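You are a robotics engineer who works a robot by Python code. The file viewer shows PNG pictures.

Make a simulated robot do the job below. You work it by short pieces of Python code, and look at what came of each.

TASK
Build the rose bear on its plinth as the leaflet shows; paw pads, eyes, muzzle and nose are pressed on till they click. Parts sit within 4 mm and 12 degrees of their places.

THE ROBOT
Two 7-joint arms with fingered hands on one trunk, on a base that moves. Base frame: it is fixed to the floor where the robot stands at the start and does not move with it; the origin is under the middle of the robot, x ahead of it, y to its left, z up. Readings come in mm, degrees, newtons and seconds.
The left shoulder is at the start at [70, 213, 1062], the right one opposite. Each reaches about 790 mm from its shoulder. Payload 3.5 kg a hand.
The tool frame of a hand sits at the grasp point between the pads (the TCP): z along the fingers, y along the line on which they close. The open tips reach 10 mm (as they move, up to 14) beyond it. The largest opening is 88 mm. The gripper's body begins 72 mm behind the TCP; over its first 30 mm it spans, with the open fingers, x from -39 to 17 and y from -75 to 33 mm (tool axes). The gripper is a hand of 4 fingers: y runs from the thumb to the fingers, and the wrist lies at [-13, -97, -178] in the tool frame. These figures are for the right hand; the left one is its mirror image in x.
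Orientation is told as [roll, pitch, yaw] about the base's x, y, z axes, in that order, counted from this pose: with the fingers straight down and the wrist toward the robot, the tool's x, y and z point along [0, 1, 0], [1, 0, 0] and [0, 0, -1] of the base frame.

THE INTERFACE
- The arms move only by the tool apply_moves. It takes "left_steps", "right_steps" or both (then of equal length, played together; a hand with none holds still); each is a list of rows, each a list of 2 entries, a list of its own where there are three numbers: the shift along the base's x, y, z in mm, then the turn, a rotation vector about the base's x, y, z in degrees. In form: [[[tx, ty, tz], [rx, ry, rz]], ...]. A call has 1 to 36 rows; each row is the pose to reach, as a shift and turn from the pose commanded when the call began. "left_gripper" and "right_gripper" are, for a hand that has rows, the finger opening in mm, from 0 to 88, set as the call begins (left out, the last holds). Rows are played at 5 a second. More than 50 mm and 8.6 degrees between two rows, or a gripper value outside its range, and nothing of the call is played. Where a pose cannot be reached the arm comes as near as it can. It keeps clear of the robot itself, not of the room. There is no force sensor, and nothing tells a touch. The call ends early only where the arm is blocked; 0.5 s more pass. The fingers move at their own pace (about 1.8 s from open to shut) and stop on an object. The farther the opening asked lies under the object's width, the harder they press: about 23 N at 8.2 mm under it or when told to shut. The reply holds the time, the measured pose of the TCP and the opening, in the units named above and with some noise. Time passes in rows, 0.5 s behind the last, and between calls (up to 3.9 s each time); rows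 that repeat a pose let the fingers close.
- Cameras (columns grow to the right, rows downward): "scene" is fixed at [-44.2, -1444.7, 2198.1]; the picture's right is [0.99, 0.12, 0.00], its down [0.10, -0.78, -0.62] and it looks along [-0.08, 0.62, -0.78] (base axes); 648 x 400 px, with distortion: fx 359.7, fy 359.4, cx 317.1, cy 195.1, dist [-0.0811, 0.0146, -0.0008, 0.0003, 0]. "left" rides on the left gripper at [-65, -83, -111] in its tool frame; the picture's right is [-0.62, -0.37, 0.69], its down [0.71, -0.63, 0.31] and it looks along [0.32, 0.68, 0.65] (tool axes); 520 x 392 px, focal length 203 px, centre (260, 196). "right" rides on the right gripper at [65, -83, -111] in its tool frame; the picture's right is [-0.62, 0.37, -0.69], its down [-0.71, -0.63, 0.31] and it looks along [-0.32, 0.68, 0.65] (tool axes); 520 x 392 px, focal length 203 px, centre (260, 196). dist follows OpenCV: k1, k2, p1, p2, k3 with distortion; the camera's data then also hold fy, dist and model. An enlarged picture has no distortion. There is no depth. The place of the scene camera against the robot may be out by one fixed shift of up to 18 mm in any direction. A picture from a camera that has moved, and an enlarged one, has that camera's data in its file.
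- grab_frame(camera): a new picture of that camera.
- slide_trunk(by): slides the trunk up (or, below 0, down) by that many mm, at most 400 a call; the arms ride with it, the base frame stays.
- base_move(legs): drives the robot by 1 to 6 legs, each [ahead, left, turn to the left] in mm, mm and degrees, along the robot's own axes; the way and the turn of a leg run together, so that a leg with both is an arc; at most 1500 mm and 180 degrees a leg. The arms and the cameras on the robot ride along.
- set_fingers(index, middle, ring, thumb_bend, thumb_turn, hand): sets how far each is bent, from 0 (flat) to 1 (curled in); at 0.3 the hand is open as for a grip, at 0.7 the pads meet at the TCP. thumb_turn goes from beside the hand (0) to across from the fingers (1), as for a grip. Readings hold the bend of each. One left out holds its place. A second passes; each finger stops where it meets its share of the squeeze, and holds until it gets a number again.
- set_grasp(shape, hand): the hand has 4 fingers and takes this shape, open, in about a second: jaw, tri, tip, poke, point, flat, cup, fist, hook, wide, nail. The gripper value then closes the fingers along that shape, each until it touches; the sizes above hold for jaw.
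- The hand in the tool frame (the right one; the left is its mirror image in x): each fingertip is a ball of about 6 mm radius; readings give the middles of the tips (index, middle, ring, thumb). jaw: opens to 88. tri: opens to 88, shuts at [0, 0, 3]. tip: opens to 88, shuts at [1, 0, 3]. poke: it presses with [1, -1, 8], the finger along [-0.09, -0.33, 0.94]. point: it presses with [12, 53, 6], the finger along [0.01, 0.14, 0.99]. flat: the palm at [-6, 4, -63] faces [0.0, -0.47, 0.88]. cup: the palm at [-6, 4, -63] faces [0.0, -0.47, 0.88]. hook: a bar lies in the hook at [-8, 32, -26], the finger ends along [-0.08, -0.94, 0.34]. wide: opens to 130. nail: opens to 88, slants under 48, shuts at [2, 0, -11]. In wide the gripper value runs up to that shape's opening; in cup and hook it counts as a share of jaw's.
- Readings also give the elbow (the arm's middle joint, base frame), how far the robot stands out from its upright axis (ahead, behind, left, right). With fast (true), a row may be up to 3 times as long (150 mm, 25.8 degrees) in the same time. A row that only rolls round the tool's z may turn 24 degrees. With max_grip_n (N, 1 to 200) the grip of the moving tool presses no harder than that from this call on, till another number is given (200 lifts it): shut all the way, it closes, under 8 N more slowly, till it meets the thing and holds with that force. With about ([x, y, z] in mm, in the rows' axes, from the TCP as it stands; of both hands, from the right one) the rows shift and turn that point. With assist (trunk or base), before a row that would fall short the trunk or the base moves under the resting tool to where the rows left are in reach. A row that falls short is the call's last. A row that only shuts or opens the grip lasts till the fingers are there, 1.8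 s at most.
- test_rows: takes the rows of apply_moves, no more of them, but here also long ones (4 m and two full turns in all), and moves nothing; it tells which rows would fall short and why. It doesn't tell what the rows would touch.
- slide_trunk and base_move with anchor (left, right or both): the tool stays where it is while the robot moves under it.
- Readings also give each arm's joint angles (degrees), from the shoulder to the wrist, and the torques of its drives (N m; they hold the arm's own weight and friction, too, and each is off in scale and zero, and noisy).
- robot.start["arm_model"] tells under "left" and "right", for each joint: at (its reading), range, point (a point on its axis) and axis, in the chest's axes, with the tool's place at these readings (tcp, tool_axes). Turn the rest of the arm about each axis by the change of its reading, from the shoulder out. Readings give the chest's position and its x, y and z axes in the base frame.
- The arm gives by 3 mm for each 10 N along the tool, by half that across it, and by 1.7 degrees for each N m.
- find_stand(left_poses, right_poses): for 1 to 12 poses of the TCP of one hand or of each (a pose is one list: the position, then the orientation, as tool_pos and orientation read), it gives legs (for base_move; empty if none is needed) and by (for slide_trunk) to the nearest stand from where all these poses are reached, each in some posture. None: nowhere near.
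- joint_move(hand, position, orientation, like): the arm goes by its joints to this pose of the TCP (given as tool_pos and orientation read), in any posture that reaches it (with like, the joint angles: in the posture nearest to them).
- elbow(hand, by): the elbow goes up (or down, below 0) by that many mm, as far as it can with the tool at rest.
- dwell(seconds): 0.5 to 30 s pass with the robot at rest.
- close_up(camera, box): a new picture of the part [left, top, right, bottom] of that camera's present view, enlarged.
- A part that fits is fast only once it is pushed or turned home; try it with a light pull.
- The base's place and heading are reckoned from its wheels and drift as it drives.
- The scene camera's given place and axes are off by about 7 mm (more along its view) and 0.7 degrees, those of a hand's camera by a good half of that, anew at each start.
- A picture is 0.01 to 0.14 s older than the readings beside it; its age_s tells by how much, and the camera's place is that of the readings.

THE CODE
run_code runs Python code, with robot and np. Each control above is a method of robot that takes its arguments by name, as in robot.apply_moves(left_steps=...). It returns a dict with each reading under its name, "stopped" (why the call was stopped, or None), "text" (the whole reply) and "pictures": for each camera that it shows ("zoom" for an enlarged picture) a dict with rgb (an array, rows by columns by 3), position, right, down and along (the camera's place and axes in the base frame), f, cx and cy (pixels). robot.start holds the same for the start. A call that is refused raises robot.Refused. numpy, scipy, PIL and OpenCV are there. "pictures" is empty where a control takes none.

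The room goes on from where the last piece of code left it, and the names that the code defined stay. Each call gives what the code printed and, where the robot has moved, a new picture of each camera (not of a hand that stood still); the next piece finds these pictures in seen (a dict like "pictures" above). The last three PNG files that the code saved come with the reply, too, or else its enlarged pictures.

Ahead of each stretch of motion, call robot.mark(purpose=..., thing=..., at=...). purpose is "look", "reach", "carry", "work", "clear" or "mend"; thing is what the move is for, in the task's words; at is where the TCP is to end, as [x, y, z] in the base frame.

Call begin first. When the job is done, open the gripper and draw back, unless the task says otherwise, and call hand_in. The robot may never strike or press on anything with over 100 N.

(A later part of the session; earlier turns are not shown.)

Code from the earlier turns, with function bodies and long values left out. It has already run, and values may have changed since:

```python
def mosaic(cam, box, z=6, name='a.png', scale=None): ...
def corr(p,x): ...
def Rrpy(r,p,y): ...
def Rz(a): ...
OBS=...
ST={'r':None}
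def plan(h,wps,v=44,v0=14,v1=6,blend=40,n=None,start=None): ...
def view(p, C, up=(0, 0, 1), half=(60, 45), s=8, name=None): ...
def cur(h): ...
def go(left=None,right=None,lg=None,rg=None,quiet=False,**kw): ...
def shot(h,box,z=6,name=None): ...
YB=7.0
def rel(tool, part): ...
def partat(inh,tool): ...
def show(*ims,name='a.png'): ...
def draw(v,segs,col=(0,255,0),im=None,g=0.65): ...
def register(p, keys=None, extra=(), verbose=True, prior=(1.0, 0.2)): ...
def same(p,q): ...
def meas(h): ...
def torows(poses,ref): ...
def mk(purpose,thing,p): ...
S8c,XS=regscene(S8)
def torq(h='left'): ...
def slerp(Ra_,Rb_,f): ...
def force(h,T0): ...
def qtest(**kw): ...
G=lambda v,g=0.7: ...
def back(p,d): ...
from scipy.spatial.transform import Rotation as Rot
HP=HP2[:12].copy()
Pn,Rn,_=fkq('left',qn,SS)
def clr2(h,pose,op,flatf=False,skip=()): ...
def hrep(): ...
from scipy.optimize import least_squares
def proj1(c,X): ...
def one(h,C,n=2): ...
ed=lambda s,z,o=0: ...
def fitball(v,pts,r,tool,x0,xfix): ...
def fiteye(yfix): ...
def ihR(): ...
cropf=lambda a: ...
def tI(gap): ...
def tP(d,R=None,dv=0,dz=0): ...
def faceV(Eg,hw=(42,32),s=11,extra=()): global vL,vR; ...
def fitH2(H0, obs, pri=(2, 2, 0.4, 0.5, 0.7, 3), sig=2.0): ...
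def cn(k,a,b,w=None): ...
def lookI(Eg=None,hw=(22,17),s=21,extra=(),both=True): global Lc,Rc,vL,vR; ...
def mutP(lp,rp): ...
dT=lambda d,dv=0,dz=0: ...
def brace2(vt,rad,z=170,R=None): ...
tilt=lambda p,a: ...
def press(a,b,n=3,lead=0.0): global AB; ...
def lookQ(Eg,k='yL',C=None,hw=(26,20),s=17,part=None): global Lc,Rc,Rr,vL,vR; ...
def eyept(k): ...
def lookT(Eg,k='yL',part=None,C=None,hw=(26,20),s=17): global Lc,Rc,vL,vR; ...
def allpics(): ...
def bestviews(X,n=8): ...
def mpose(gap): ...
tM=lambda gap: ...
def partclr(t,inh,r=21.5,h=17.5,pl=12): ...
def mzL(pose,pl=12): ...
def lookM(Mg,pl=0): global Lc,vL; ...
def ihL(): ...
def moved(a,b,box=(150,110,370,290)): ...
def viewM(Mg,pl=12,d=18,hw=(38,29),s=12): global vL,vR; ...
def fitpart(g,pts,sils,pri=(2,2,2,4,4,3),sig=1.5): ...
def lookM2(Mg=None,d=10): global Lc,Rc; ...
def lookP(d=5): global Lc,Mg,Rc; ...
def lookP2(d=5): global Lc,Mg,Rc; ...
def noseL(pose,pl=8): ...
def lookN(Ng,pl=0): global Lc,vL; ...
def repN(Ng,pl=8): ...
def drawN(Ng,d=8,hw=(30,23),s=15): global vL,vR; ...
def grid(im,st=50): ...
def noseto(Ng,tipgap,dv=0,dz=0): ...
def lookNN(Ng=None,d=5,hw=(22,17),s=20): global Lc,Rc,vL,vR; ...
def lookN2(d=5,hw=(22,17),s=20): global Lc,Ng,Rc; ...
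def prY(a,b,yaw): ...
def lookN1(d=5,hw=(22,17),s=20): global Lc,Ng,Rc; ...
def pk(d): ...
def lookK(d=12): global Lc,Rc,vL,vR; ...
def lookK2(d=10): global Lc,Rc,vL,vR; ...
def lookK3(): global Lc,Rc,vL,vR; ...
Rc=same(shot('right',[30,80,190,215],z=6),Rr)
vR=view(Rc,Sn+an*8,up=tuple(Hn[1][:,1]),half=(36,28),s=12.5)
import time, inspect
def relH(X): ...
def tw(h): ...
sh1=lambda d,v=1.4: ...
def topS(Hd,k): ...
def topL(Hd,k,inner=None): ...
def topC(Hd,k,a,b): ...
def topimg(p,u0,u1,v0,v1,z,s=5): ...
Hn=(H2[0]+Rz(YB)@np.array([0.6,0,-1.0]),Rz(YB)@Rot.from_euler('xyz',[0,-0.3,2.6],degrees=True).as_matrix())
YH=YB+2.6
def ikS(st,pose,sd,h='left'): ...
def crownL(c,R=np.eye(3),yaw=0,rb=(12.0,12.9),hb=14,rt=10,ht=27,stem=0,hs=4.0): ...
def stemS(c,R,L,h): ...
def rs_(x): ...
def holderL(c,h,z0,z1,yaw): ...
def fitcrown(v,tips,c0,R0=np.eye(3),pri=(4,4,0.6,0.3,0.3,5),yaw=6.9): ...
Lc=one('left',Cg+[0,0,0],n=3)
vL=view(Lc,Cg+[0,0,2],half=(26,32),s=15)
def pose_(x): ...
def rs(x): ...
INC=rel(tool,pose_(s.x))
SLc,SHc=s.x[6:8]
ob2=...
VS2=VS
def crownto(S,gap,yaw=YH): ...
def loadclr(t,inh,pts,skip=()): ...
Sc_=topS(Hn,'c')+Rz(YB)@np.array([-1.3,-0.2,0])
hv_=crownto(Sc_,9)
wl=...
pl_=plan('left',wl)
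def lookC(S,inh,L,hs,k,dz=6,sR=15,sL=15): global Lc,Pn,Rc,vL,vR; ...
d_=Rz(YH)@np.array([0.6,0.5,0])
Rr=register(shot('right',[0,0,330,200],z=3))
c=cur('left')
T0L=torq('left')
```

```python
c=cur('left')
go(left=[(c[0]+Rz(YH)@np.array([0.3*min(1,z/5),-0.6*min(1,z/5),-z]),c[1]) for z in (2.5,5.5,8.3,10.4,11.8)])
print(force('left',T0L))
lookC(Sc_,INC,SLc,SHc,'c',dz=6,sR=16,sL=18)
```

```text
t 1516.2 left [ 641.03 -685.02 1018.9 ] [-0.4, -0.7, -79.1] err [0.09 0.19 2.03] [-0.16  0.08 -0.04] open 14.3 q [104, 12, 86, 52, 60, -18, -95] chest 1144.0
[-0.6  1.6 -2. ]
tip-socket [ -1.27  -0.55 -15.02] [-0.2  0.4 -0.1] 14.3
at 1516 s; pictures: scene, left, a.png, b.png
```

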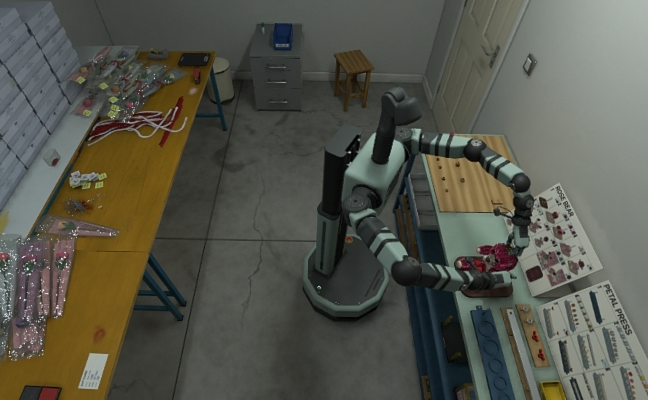

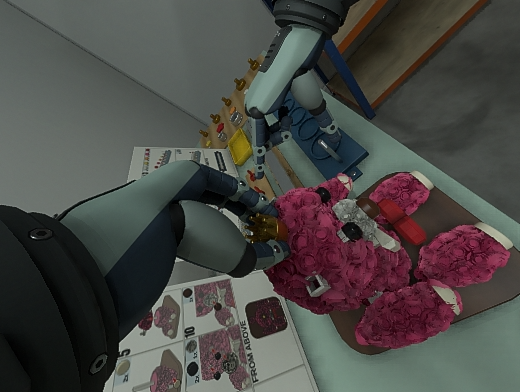

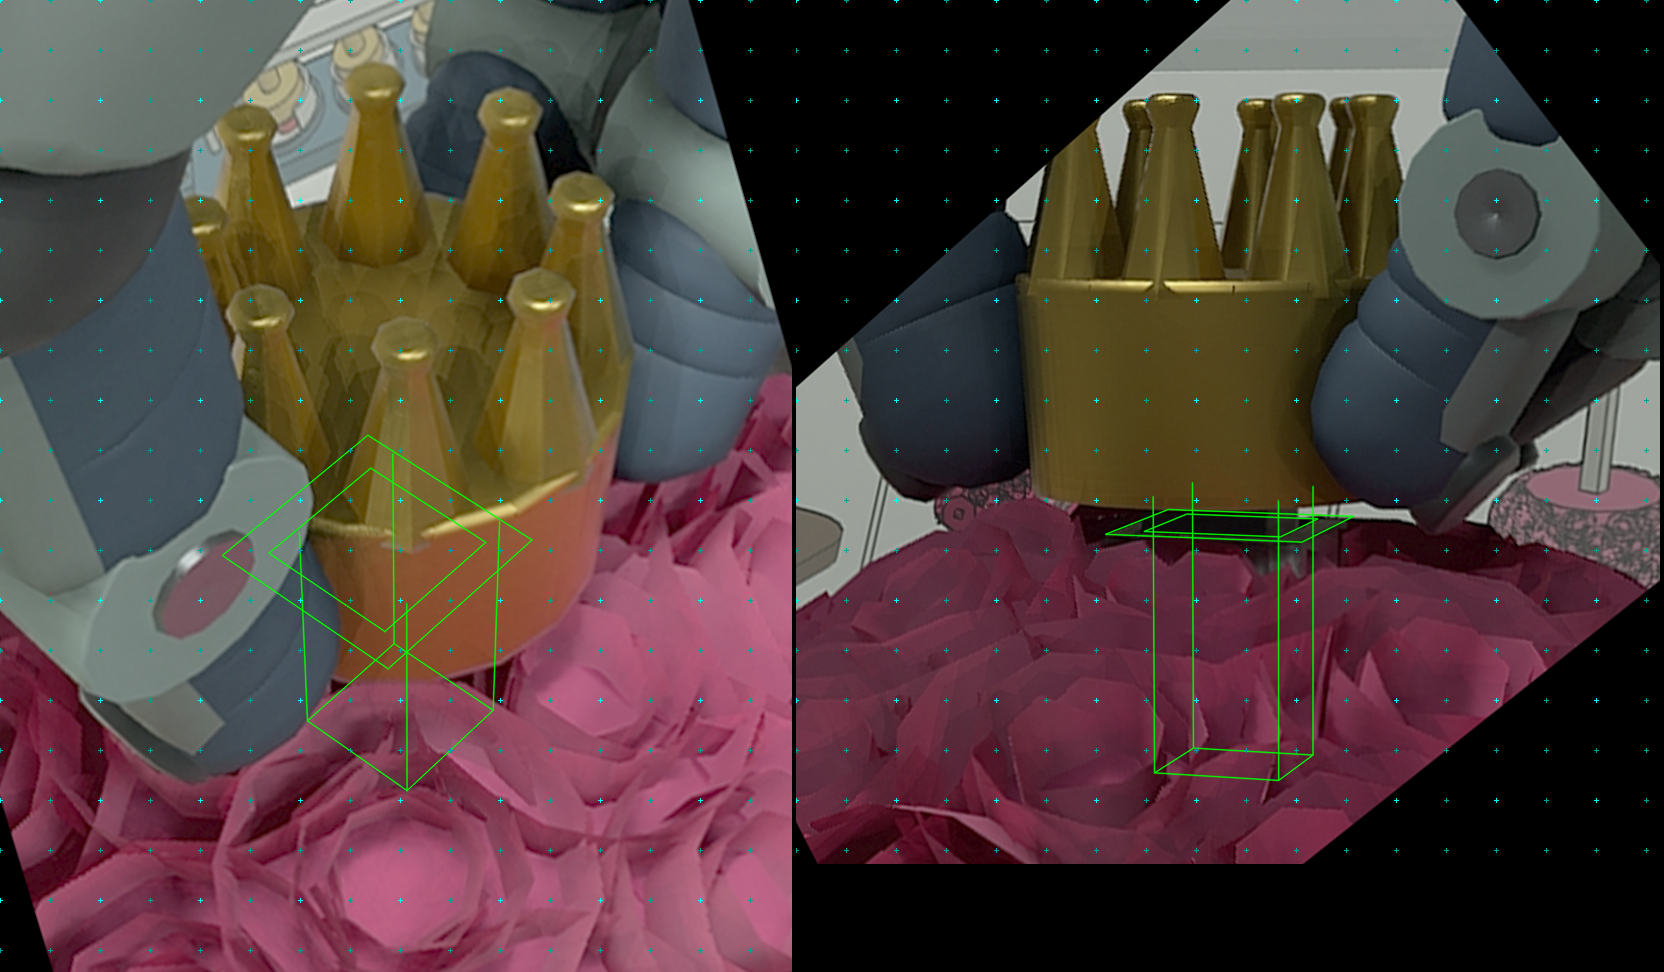

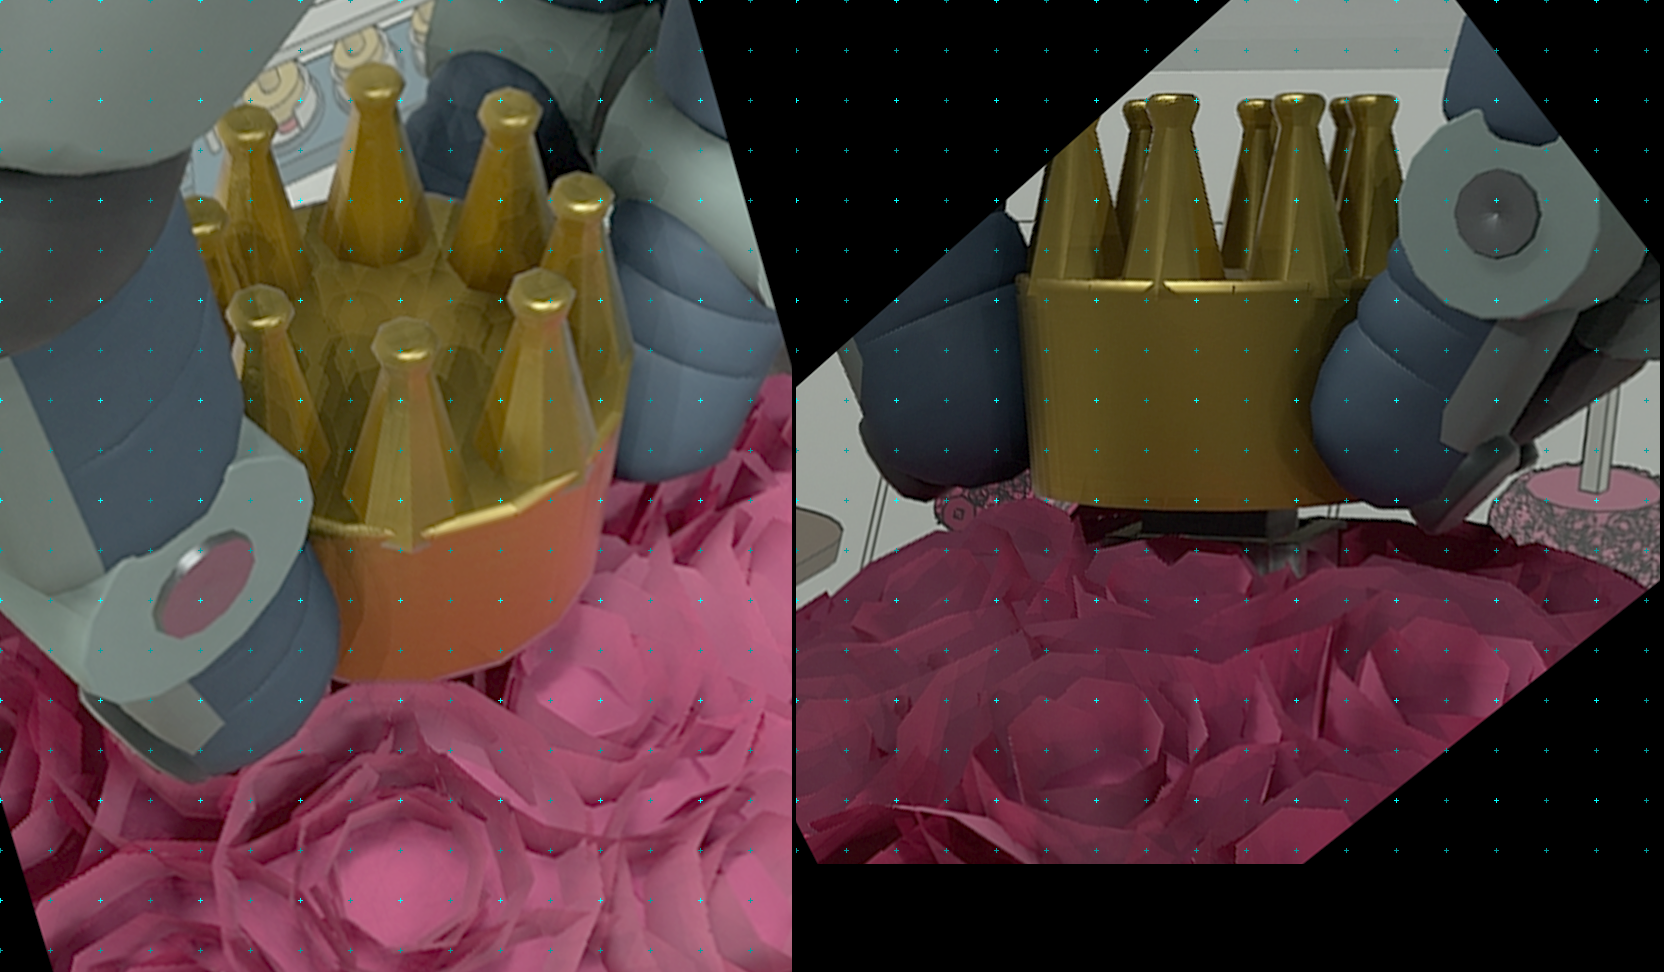

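```python
print(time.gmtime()[3:5],ST['r']['time_s'],ST['r']['left_opening'])
c=cur('left')
mk('clear','crown',c[0]+[0,0,3])
go(left=[(c[0]+[0,0,-0.8],c[1]),(c[0]+[0,0,-0.8],c[1]),(c[0]+[0,0,0.5],c[1]),(c[0]+[0,0,3],c[1])],lg=42)
Rr=register(shot('right',[0,0,330,200],z=3))
lookC(Sc_,INC,SLc,SHc,'c',dz=6,sR=16,sL=18)
```

```text
(19, 2) 1516.2 14.3
t 1518.7 left [ 639.63 -685.05 1019.8 ] [-0.4, -0.7, -79.1] err [-1.31  0.16 -0.07] [-0.16  0.08 -0.04] open 41.0 q [104, 11, 88, 52, 61, -18, -96] chest 1142.8
reg right 211 d [-1.93 -0.54 -0.78 -0.06  0.1   0.04] rms 0.05 true-cmd [-3.12 -1.48 -1.34] [ 0.07  0.18 -0.05]
tip-socket [ -1.78  -0.09 -13.65] [-0.2  0.5 -0.1] 41.0
at 1519 s; pictures: scene, left, a.png, b.png
```

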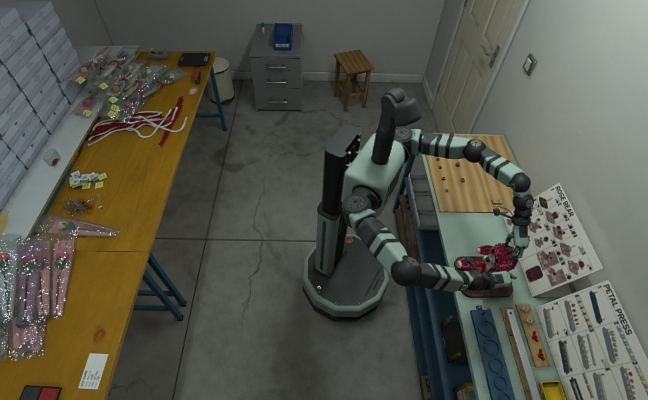

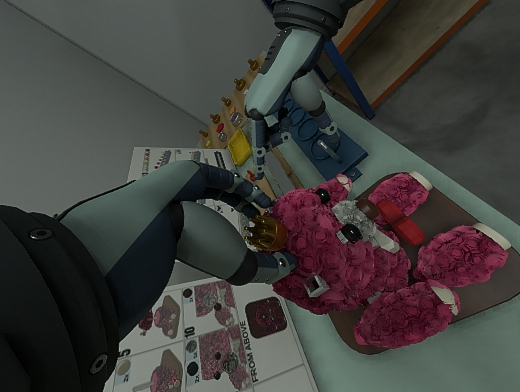

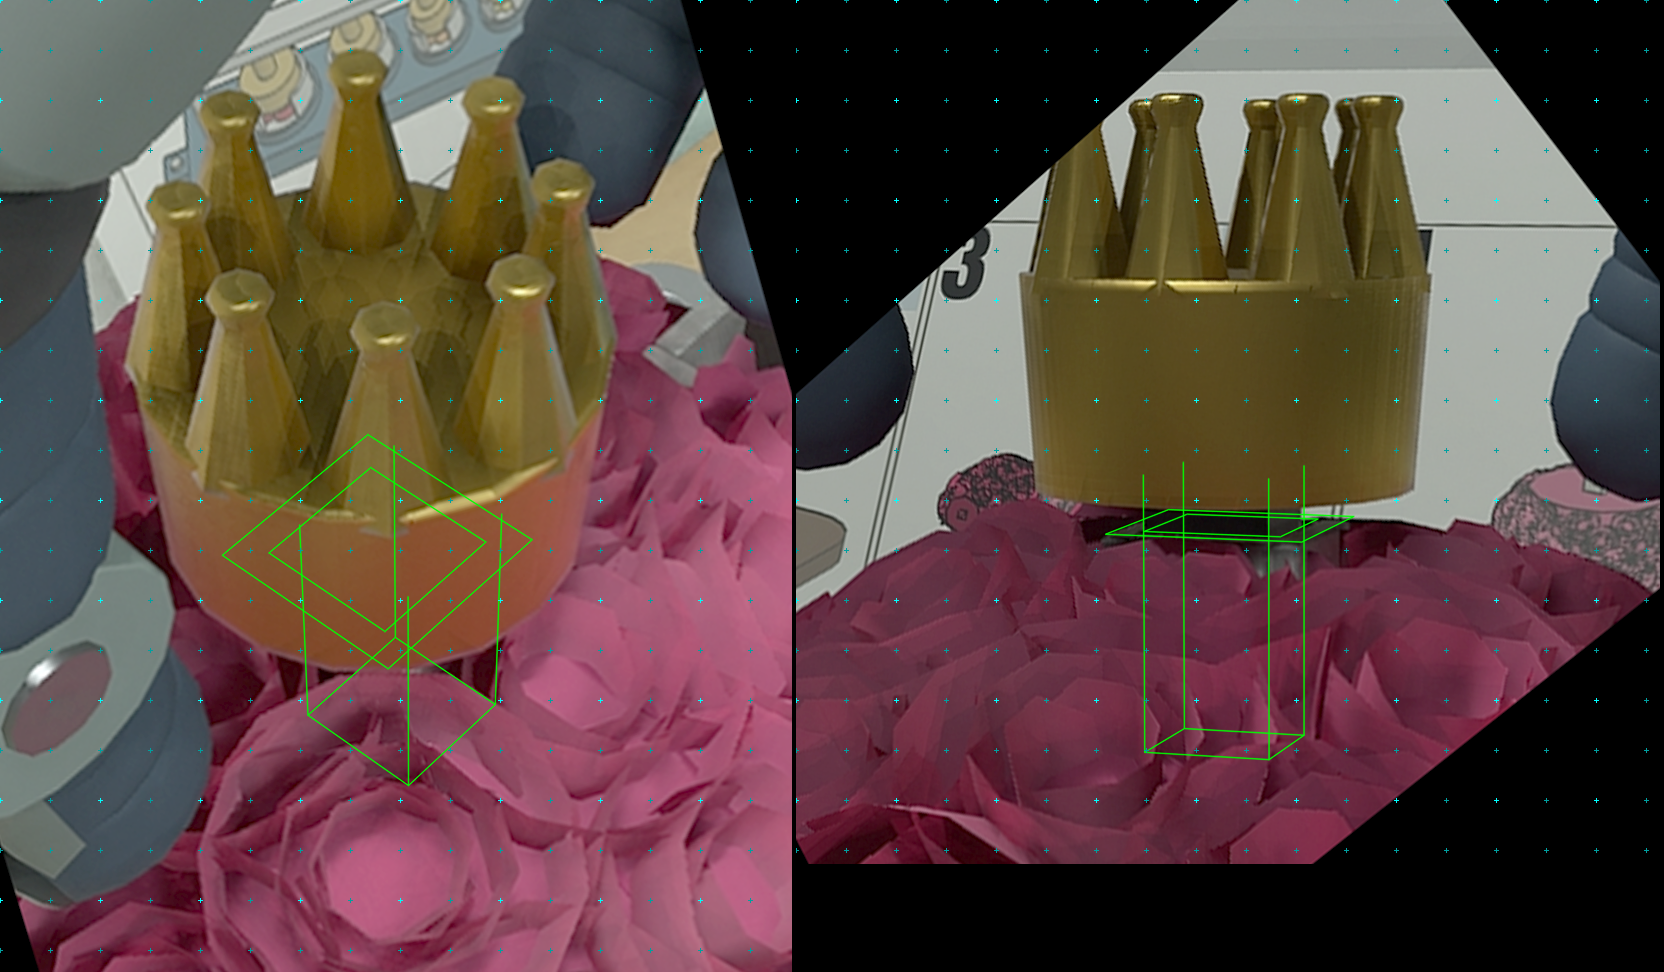

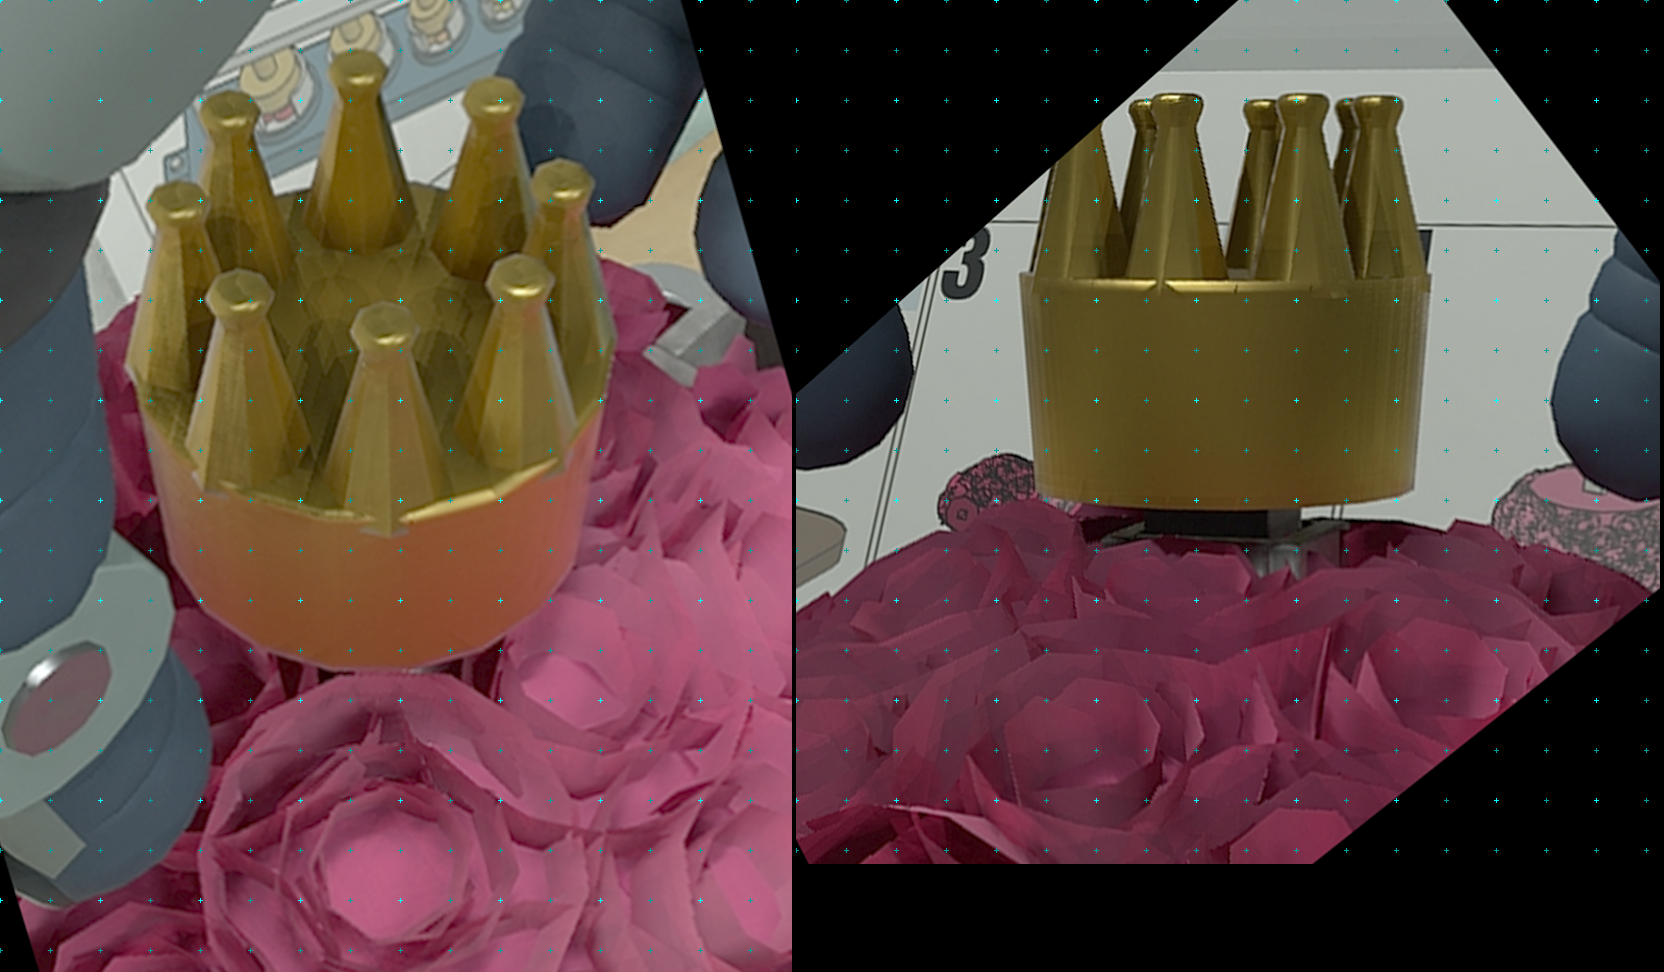

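```python
OBS.pop('crown'); OBS['crownH']=('cyl',tuple(topS(Hn,'c')[:2]),13,topS(Hn,'c')[2],topS(Hn,'c')[2]+26)
OBS['cholder']=('cyl',(601,-141),12,785.5,804.5)
Lr=register(shot('left',[60,270,330,392],z=3))
La=same(one('left',topS(Hn,'eL'),n=2),Lr); Lb=same(one('left',topS(Hn,'eR'),n=2),Lr)
Rt=same(shot('right',[95,40,260,185],z=6),Rr)
VE=[view(La,topS(Hn,'eL'),half=(13,13),s=18),view(Lb,topS(Hn,'eR'),half=(13,13),s=18),view(Rt,topS(Hn,'eL'),half=(13,13),s=18),view(Rt,topS(Hn,'eR'),half=(13,13),s=18)]
show(*[grid(draw(v,topL(Hn,k),g=0.7)) for v,k in zip(VE,('eL','eR','eL','eR'))])
for v,k in zip(VE,('eL','eR','eL','eR')): print(k,np.round([proj1(v,s[0]) for s in topL(Hn,k)]).tolist())
ims=[]; VEar=[]
for X,names in ((np.array([563,145,822.]),('L28w','L21w')),(np.array([575,73,822.]),('LB6','L28w'))):
    b_={b:p for a,b,el,az,p in bestviews(X,16)}
    for nme in names:
        v=view(b_[nme],X,half=(24,42),s=10); VEar.append(v); ims.append(grid(draw(v,holderL(X,8.6,788.5,804.3,7.8),g=0.8)))
show(*ims,name='b.png')
```

```text
reg left 193 d [-1.37  0.42 -0.54  0.08  0.02  0.1 ] rms 0.06 true-cmd [-2.73  0.78 -0.88] [-0.14  0.14  0.04]
eL [[87.0, 200.0], [273.0, 110.0], [383.0, 268.0], [193.0, 364.0]]
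eR [[84.0, 259.0], [199.0, 132.0], [382.0, 209.0], [271.0, 342.0]]
eL [[190.0, 207.0], [379.0, 225.0], [282.0, 264.0], [85.0, 243.0]]
eR [[138.0, 209.0], [348.0, 213.0], [337.0, 260.0], [113.0, 256.0]]
at 1519 s; pictures: a.png, b.png
```

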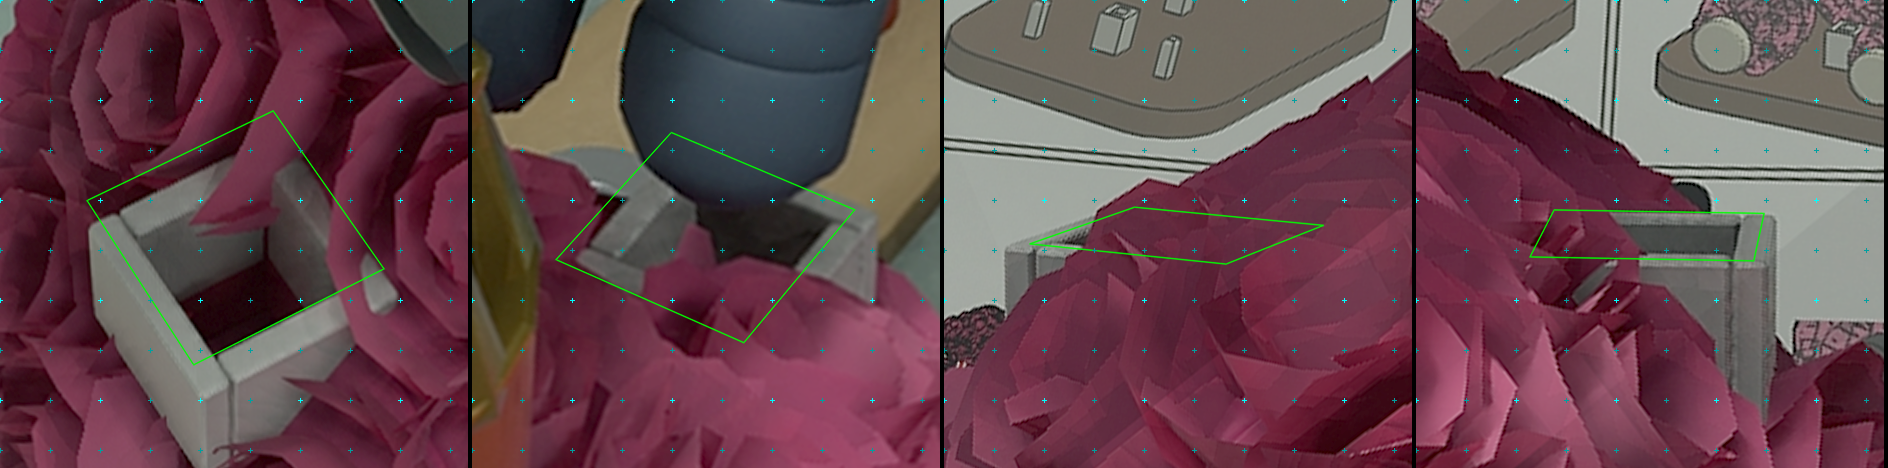

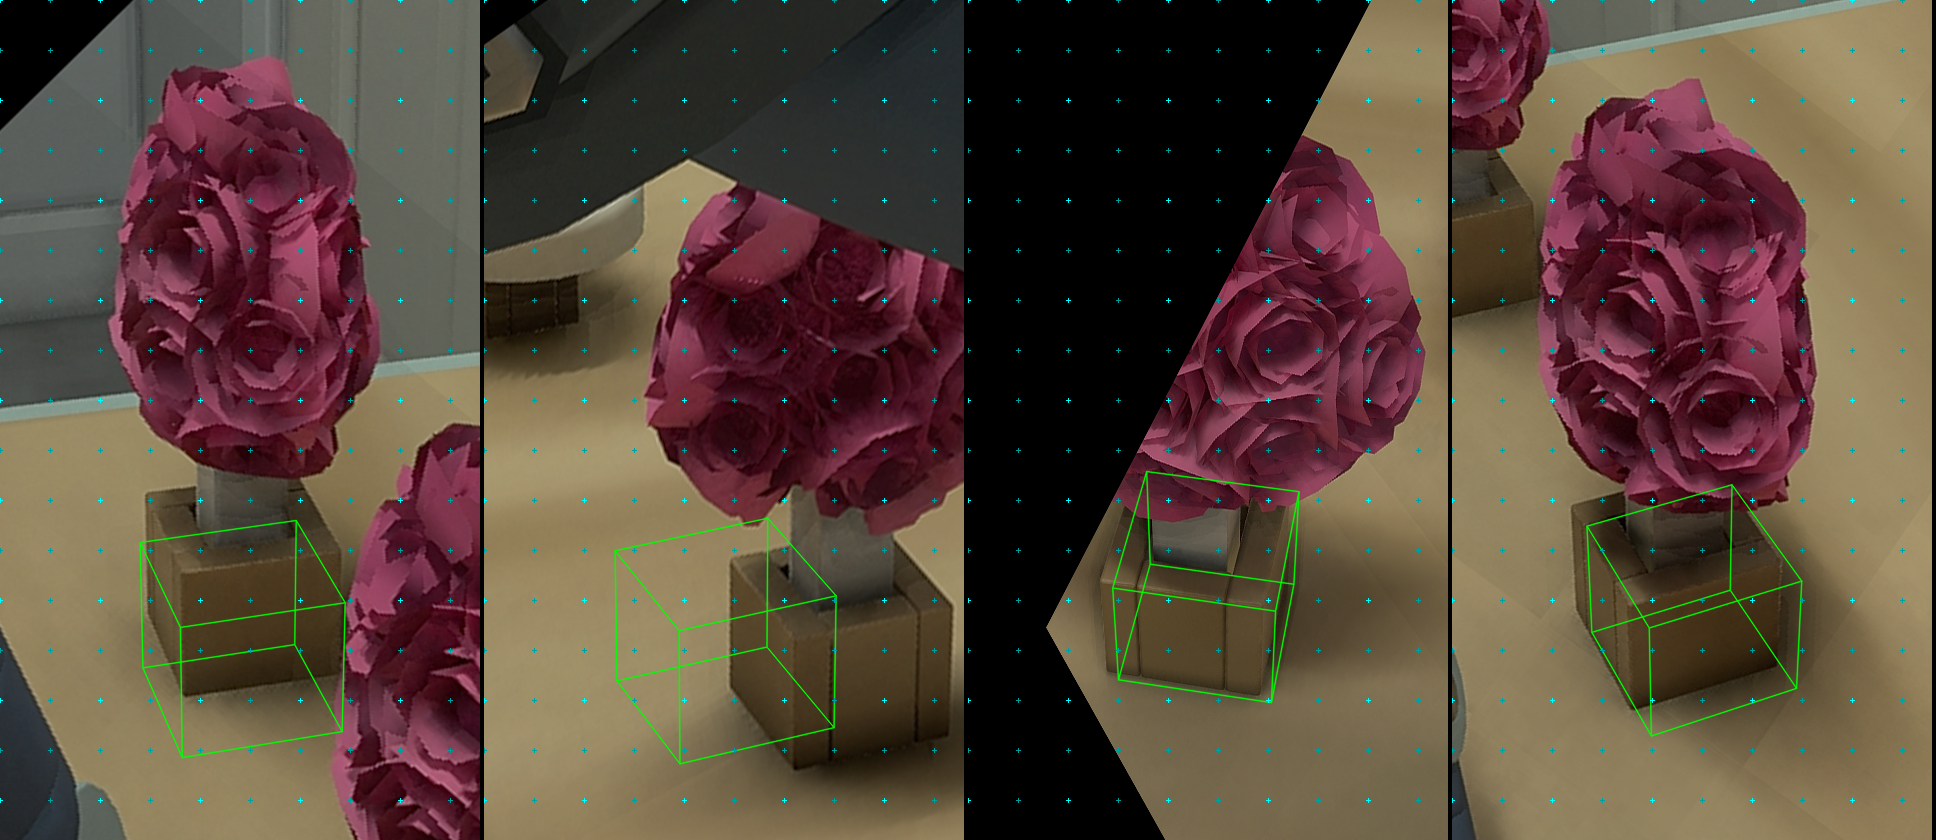

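```python
obE=[(VE[0],1,1,1,(88,227)),(VE[0],1,-1,1,(207,398)),(VE[0],1,-1,-1,(399,301)),(VE[1],-1,1,1,(105,262)),(VE[1],-1,-1,-1,(406,215)),(VE[2],1,-1,1,(61,248)),(VE[3],-1,1,-1,(361,214)),(VE[3],-1,-1,-1,(353,263))]
obC=[(VS2['c'],a,b,uv) for k,a,b,uv in ob2 if k=='c']
def hp_(x): return (Hn[0]+Rz(YB)@x[:3],Rz(YB)@Rot.from_rotvec(np.radians(x[3:6])).as_matrix()@Rz(YB).T@Hn[1])
def rs(x):
    Hd=hp_(x); o=[]
    for v,sv,a,b,uv in obE: o+=list((proj1(v,Hd[0]+Hd[1]@np.array([a*x[8],sv*x[6]+b*x[8],x[7]]))-uv)/2.5)
    for v,a,b,uv in obC: o+=list((proj1(v,topC(Hd,'c',a,b))-uv)/6)
    return np.r_[o,x[:6]/[2,2,0.7,0.7,1,3],(x[6]-39.4)/1.5,(x[7]-75.2)/1,(x[8]-6.05)/0.3]
s=least_squares(rs,np.r_[np.zeros(6),39.4,75.2,6.05],loss='soft_l1'); print(np.round(s.x,2),np.round(s.fun,1))
Hn=hp_(s.x); HP=HP.copy(); HP[2],HP[3],HP[4]=s.x[6:9]; hrep()
YH=YB+Rot.from_matrix(Rz(YB).T@Hn[1]).as_euler('xyz',degrees=True)[2]
def fithold(c0,obs):
    def rs(x): return np.r_[np.concatenate([(proj1(v,np.array([x[0],x[1],0])+Rz(x[2])@np.array([a*x[3],b*x[3],0])+[0,0,x[4] if t else x[5]])-uv)/2 for v,a,b,t,uv in obs]),(x[5]-788.5)/1]
    s=least_squares(rs,np.r_[c0,7.8,8.6,804.3,788.5],loss='soft_l1'); print(np.round(s.x,2),np.round(s.fun,1)); return s.x
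e1=fithold([563,156],[(VEar[0],-1,-1,1,(181,569)),(VEar[0],-1,-1,0,(183,696)),(VEar[0],-1,1,1,(146,492)),(VEar[0],1,-1,1,(340,548)),(VEar[1],1,-1,1,(309,628)),(VEar[1],1,-1,0,(310,769)),(VEar[1],-1,-1,1,(246,556)),(VEar[1],1,1,1,(467,595))])
e2=fithold([573,75],[(VEar[2],-1,1,1,(133,578)),(VEar[2],-1,1,0,(139,671)),(VEar[2],-1,-1,1,(297,599)),(VEar[2],-1,-1,0,(292,695)),(VEar[3],-1,-1,0,(180,711)),(VEar[3],-1,1,1,(119,505)),(VEar[3],1,-1,1,(329,558)),(VEar[3],1,-1,0,(326,665))])
```

```text
[-1.04 -0.15  0.14  0.04 -0.35  0.58 39.92 75.06  6.16] [ 2.2  0.3 -0.7 -0.3  0.1 -1.8 -0.4 -0.8  0.7 -2.8 -0.7  0.3 -0.5  0.6 -0.3  1.1 -0.9  0.1 -0.2  0.  -0.2  0.1 -0.2 -0.1 -0.5 -0.1  0.2  0.1 -0.3  0.2  0.3
 -0.1  0.4]
head [ -8.7    1.45 119.62] [ 0.03 -0.65  3.18]
[564.75 156.81   6.55   8.6  803.57 787.47] [ 0.3  0.5  0.2  1.4  0.1 -0.3  0.1  0.5  0.9  0.2 -0.3 -2.8  0.2 -3.9 -0.   0.2 -1. ]
[573.23  73.61   7.64   8.42 807.36 791.76] [ 0.1  0.1  0.4  0.  -0.8  1.2  0.  -0.5  0.7  0.4 -0.3 -0.7  0.4 -0.2 -0.3  0.3  3.3]
at 1519 s; pictures: none, as the robot has not moved
```

```python
OBS['ear1']=('box',(564.5,157,822),(13,20,34),7.5); OBS['ear2']=('box',(573.5,76,822),(13,20,34),7.5)
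OBS['head']=('ell',Hn[0]+Hn[1]@np.array([3,0,44.]),(49,56,47),YH)
OBS['crownH']=('cyl',tuple(topS(Hn,'c')[:2]),13,topS(Hn,'c')[2],topS(Hn,'c')[2]+26)
E2c=np.array([573.5,76,834.]); RE=Rz(7.6)@Rrpy(-14,0,0)
gE=(E2c-RE[:,2]*2.0-RE[:,1]*0.5,RE); hE=back(gE,32)
c=cur('left')
wl=[(c[0]+[0,2,36],c[1]),(c[0]+[-8,90,44],slerp(c[1],RE,0.08)),(np.array([600,-200,1000.]),slerp(c[1],RE,0.65)),(hE[0]+[2,-20,34],RE),hE]
pl_=plan('left',wl); print(len(pl_))
print([clr2('left',p,42)[0] for p in pl_])
print(qtest(left=pl_))
# whole trip there and back
RP_=Rz(YH)@Rrpy(-14,0,0); plE=(topS(Hn,'eL')+[0,0,57],RP_)
trip=[wl[0],wl[1],wl[2],wl[3],gE,(gE[0]+[0,0,40],RE),(np.array([600,-250,1000.]),RE),(plE[0]+[-5,70,10],RP_),plE,(plE[0]-[0,0,30],RP_)]
print(robot.test_rows(left_steps=torows(trip,c))['text'][:900])
```

```text
23
[7.1, 13.1, 18.6, 46.2, 78.3, 107.1, 141.6, 152.8, 161.7, 172.5, 185.1, 199.5, 196.6, 178.8, 163.6, 151.8, 129.4, 97.2, 62.7, 38.0, 21.7, 13.1, 10.1]
(True, 'test: every row is in reach')
every row is in reach
left fingertips at the last pose, as now bent (base frame): [[651.0, -656.0, 1016.0], [649.0, -641.0, 1013.0], [613.0, -621.0, 1059.0], [597.0, -655.0, 1016.0]]
at 1519 s; pictures: scene
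```

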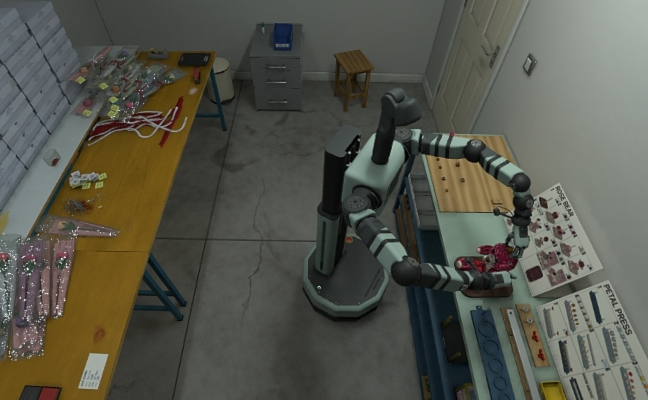

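```python
mk('reach','ear',hE[0])
go(left=pl_,lg=46)
Lc=one('left',E2c-[0,0,14],n=2)
vL=view(Lc,E2c-[0,0,14],half=(32,36),s=12)
def earL_(c,R,ax_=(12,19.5,20)):
    out=[]
    for i,j in((1,2),(0,2),(0,1)):
        P=[c+R[:,i]*ax_[i]*np.cos(t)+R[:,j]*ax_[j]*np.sin(t) for t in np.linspace(0,2*np.pi,33)]; out+=[(P[k],P[k+1]) for k in range(32)]
    return out
def ellsil(v,c,R,ax_=(12,19.5,20)):
    A=R@np.diag(ax_); e=np.linalg.solve(A,v['position']-c); d=np.linalg.norm(e); n=e/d; a=np.cross(n,[0,0,1.]); a/=np.linalg.norm(a); b=np.cross(n,a); r=np.sqrt(1-1/d**2)
    P=[c+A@(n/d+r*(a*np.cos(t)+b*np.sin(t))) for t in np.linspace(0,2*np.pi,49)]; return [(P[k],P[k+1]) for k in range(48)]
show(grid(draw(vL,holderL(E2c,8.5,788.5,804.3,7.6)+ellsil(vL,E2c,Rz(7.6)),g=0.7)),grid(G(vL,0.7)))
Sx=corr(mosaic('scene',[430,115,490,170],z=6,name=None),XS); show(draw(Sx,holderL(E2c,8.5,788.5,804.3,7.6)+holderL([564.5,157],8.5,788.5,804.3,7.6)),name='b.png')
```

```text
t 1524.5 left [570.57  84.76 866.4 ] [-14.1, 0.2, 6.6] err [-1.35  0.67 -0.59] [-0.13  0.19  0.01] open 44.8 q [98, 115, 77, 73, 48, -17, -91] chest 1144.1
at 1525 s; pictures: scene, left, a.png, b.png
```

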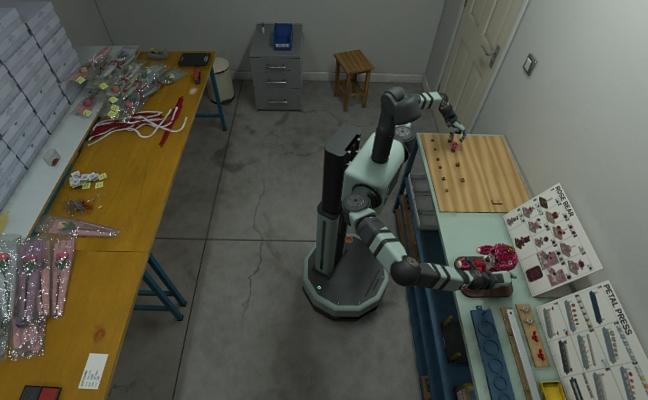

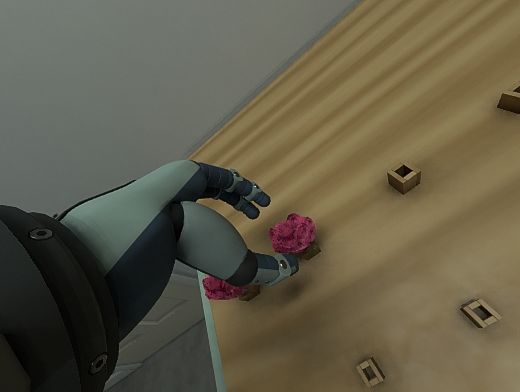

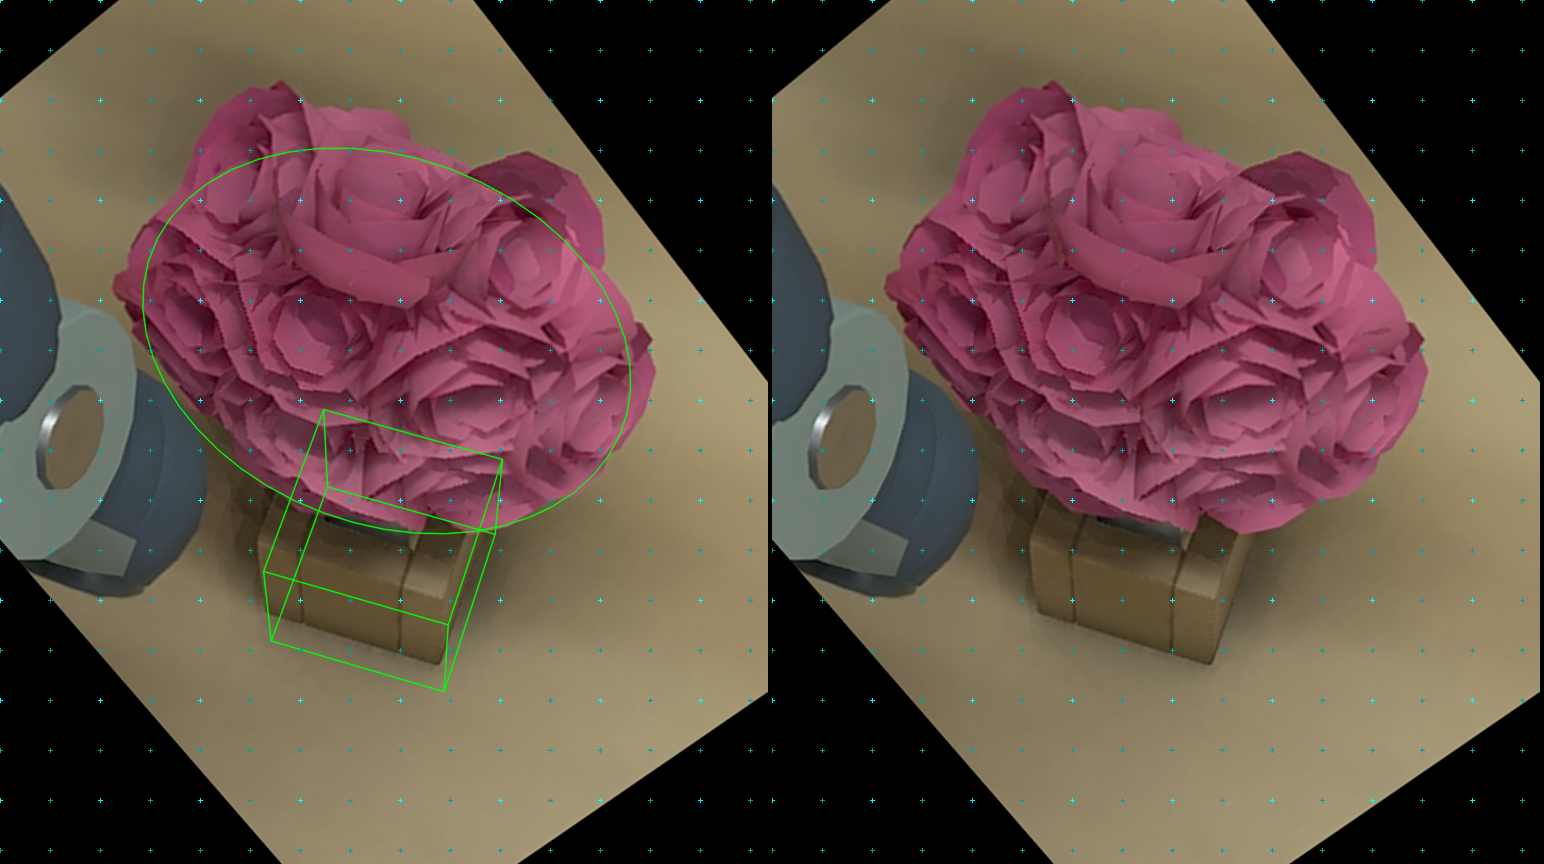

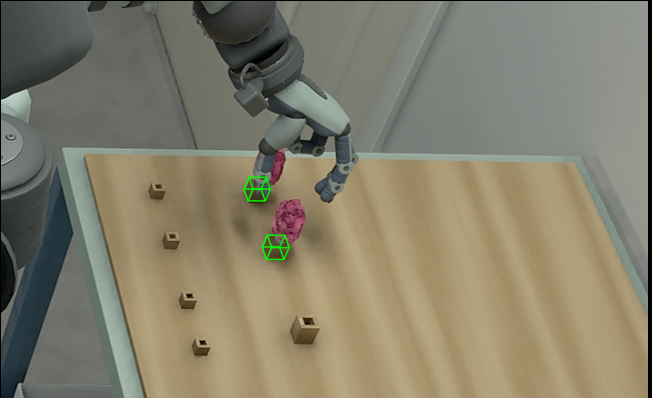

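```python
E2c=np.array([575.4,77.2,834.8])
errL=meas('left')[0]-cur('left')[0]
gE=(E2c-RE[:,2]*2.0-RE[:,1]*0.5-errL*np.array([0.7,0.7,0]),RE)
c=cur('left')
mk('reach','ear',gE[0])
hb=back(gE,32)
go(left=[(gE[0]-RE[:,2]*d+(c[0]-hb[0])*f,RE) for d,f in ((28,0.4),(20,0),(11,0),(4,0),(0,0))],lg=46,max_grip_n=14)
def lookE(Ec,R=Rz(7.6),hold=None):
    global Lc,vL
    Lc=one('left',Ec-[0,0,12],n=2)
    vL=view(Lc,Ec-[0,0,12],half=(32,36),s=12)
    show(grid(draw(vL,holderL(Ec if hold is None else hold,8.5,Ec[2]-45.5,Ec[2]-29.7,7.6)+ellsil(vL,Ec,R),g=0.7)),grid(G(vL,0.7)))
    print('ear in tool',np.round(rel(Lc['tool'],(Ec,R))[0],1),ST['r']['left_opening'],ST['r']['left_fingertips'])
lookE(E2c)
```

```text
t 1526.0 left [575.99  78.05 837.7 ] [-14.1, 0.2, 6.7] err [0.21 0.91 0.96] [-0.13  0.18  0.11] open 44.8 q [101, 114, 68, 73, 42, -16, -90] chest 1144.1
ear in tool [ 0.4 -0.5  2.6] 44.8 [[-8.3, 29.0, 4.0], [8.2, 28.7, 3.0], [21.3, -6.4, -46.6], [-0.3, -27.9, 2.1]]
at 1526 s; pictures: scene, left, a.png
```

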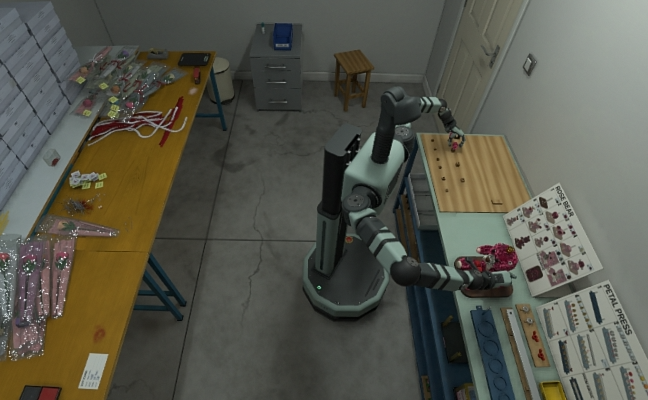

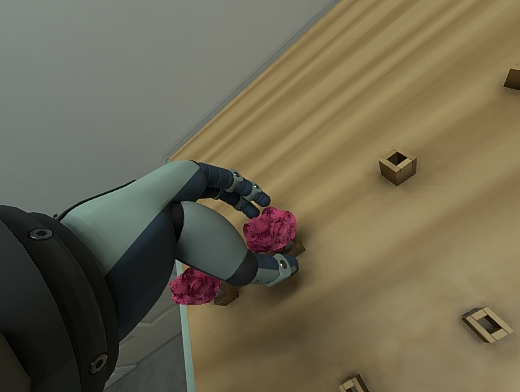

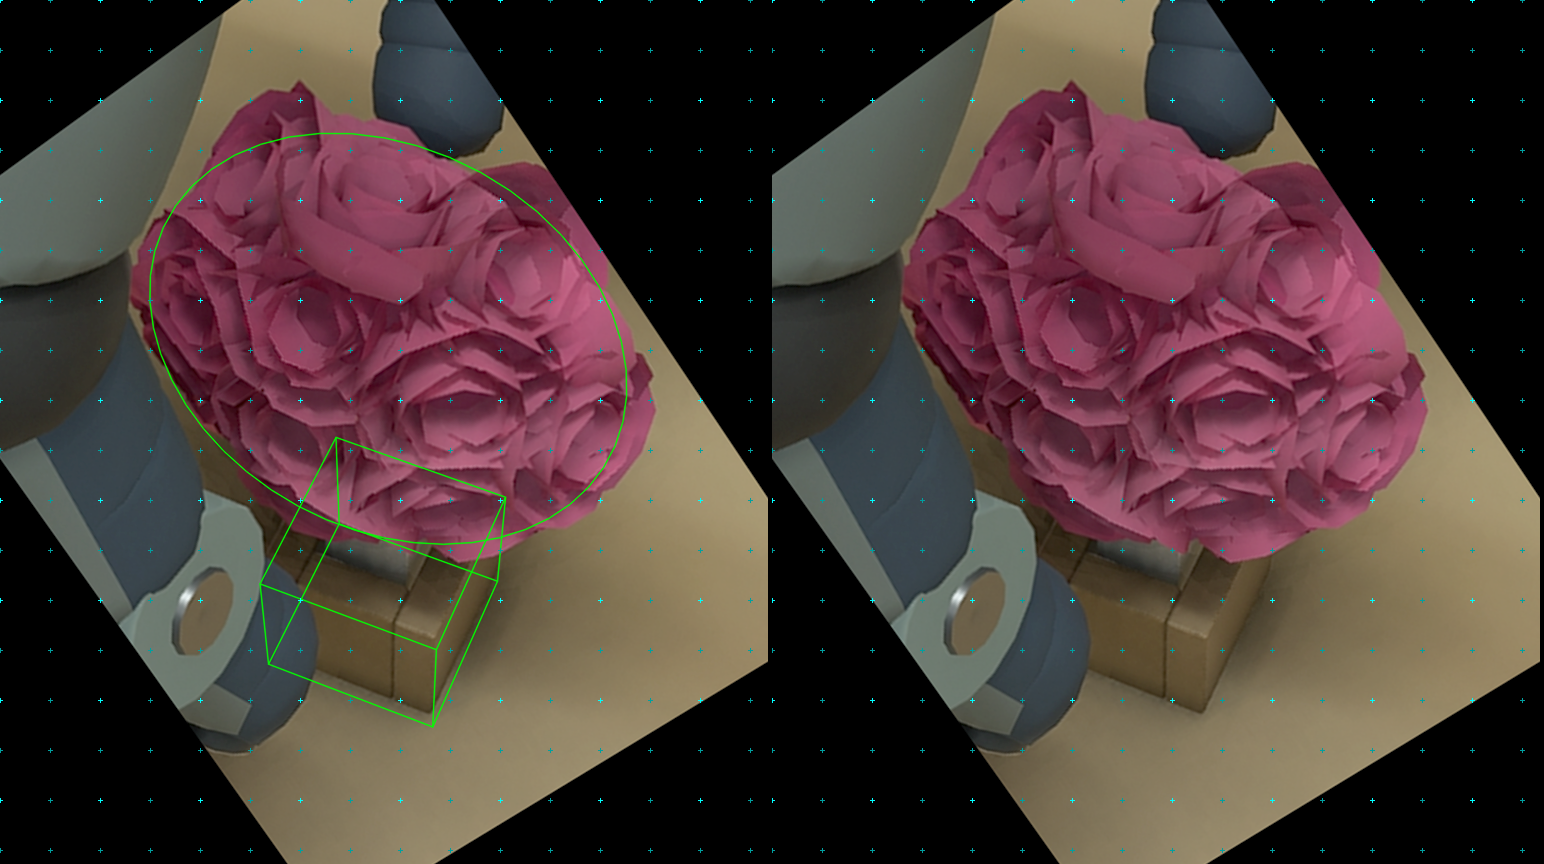

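```python
Lopen=Lc
go(left=[cur('left')],lg=0,max_grip_n=14)
lookE(E2c)
```

```text
t 1528.1 left [576.29  77.86 837.6 ] [-14.1, 0.2, 6.6] err [0.51 0.71 0.86] [-0.13  0.19  0.01] open 14.5 q [101, 114, 68, 73, 42, -16, -90] chest 1144.1
ear in tool [ 0.5 -0.7  2.5] 14.5 [[-7.6, 11.2, 3.8], [7.2, 13.3, 2.9], [21.1, -5.9, -51.3], [-0.2, -17.5, 2.7]]
at 1528 s; pictures: scene, left, a.png
```

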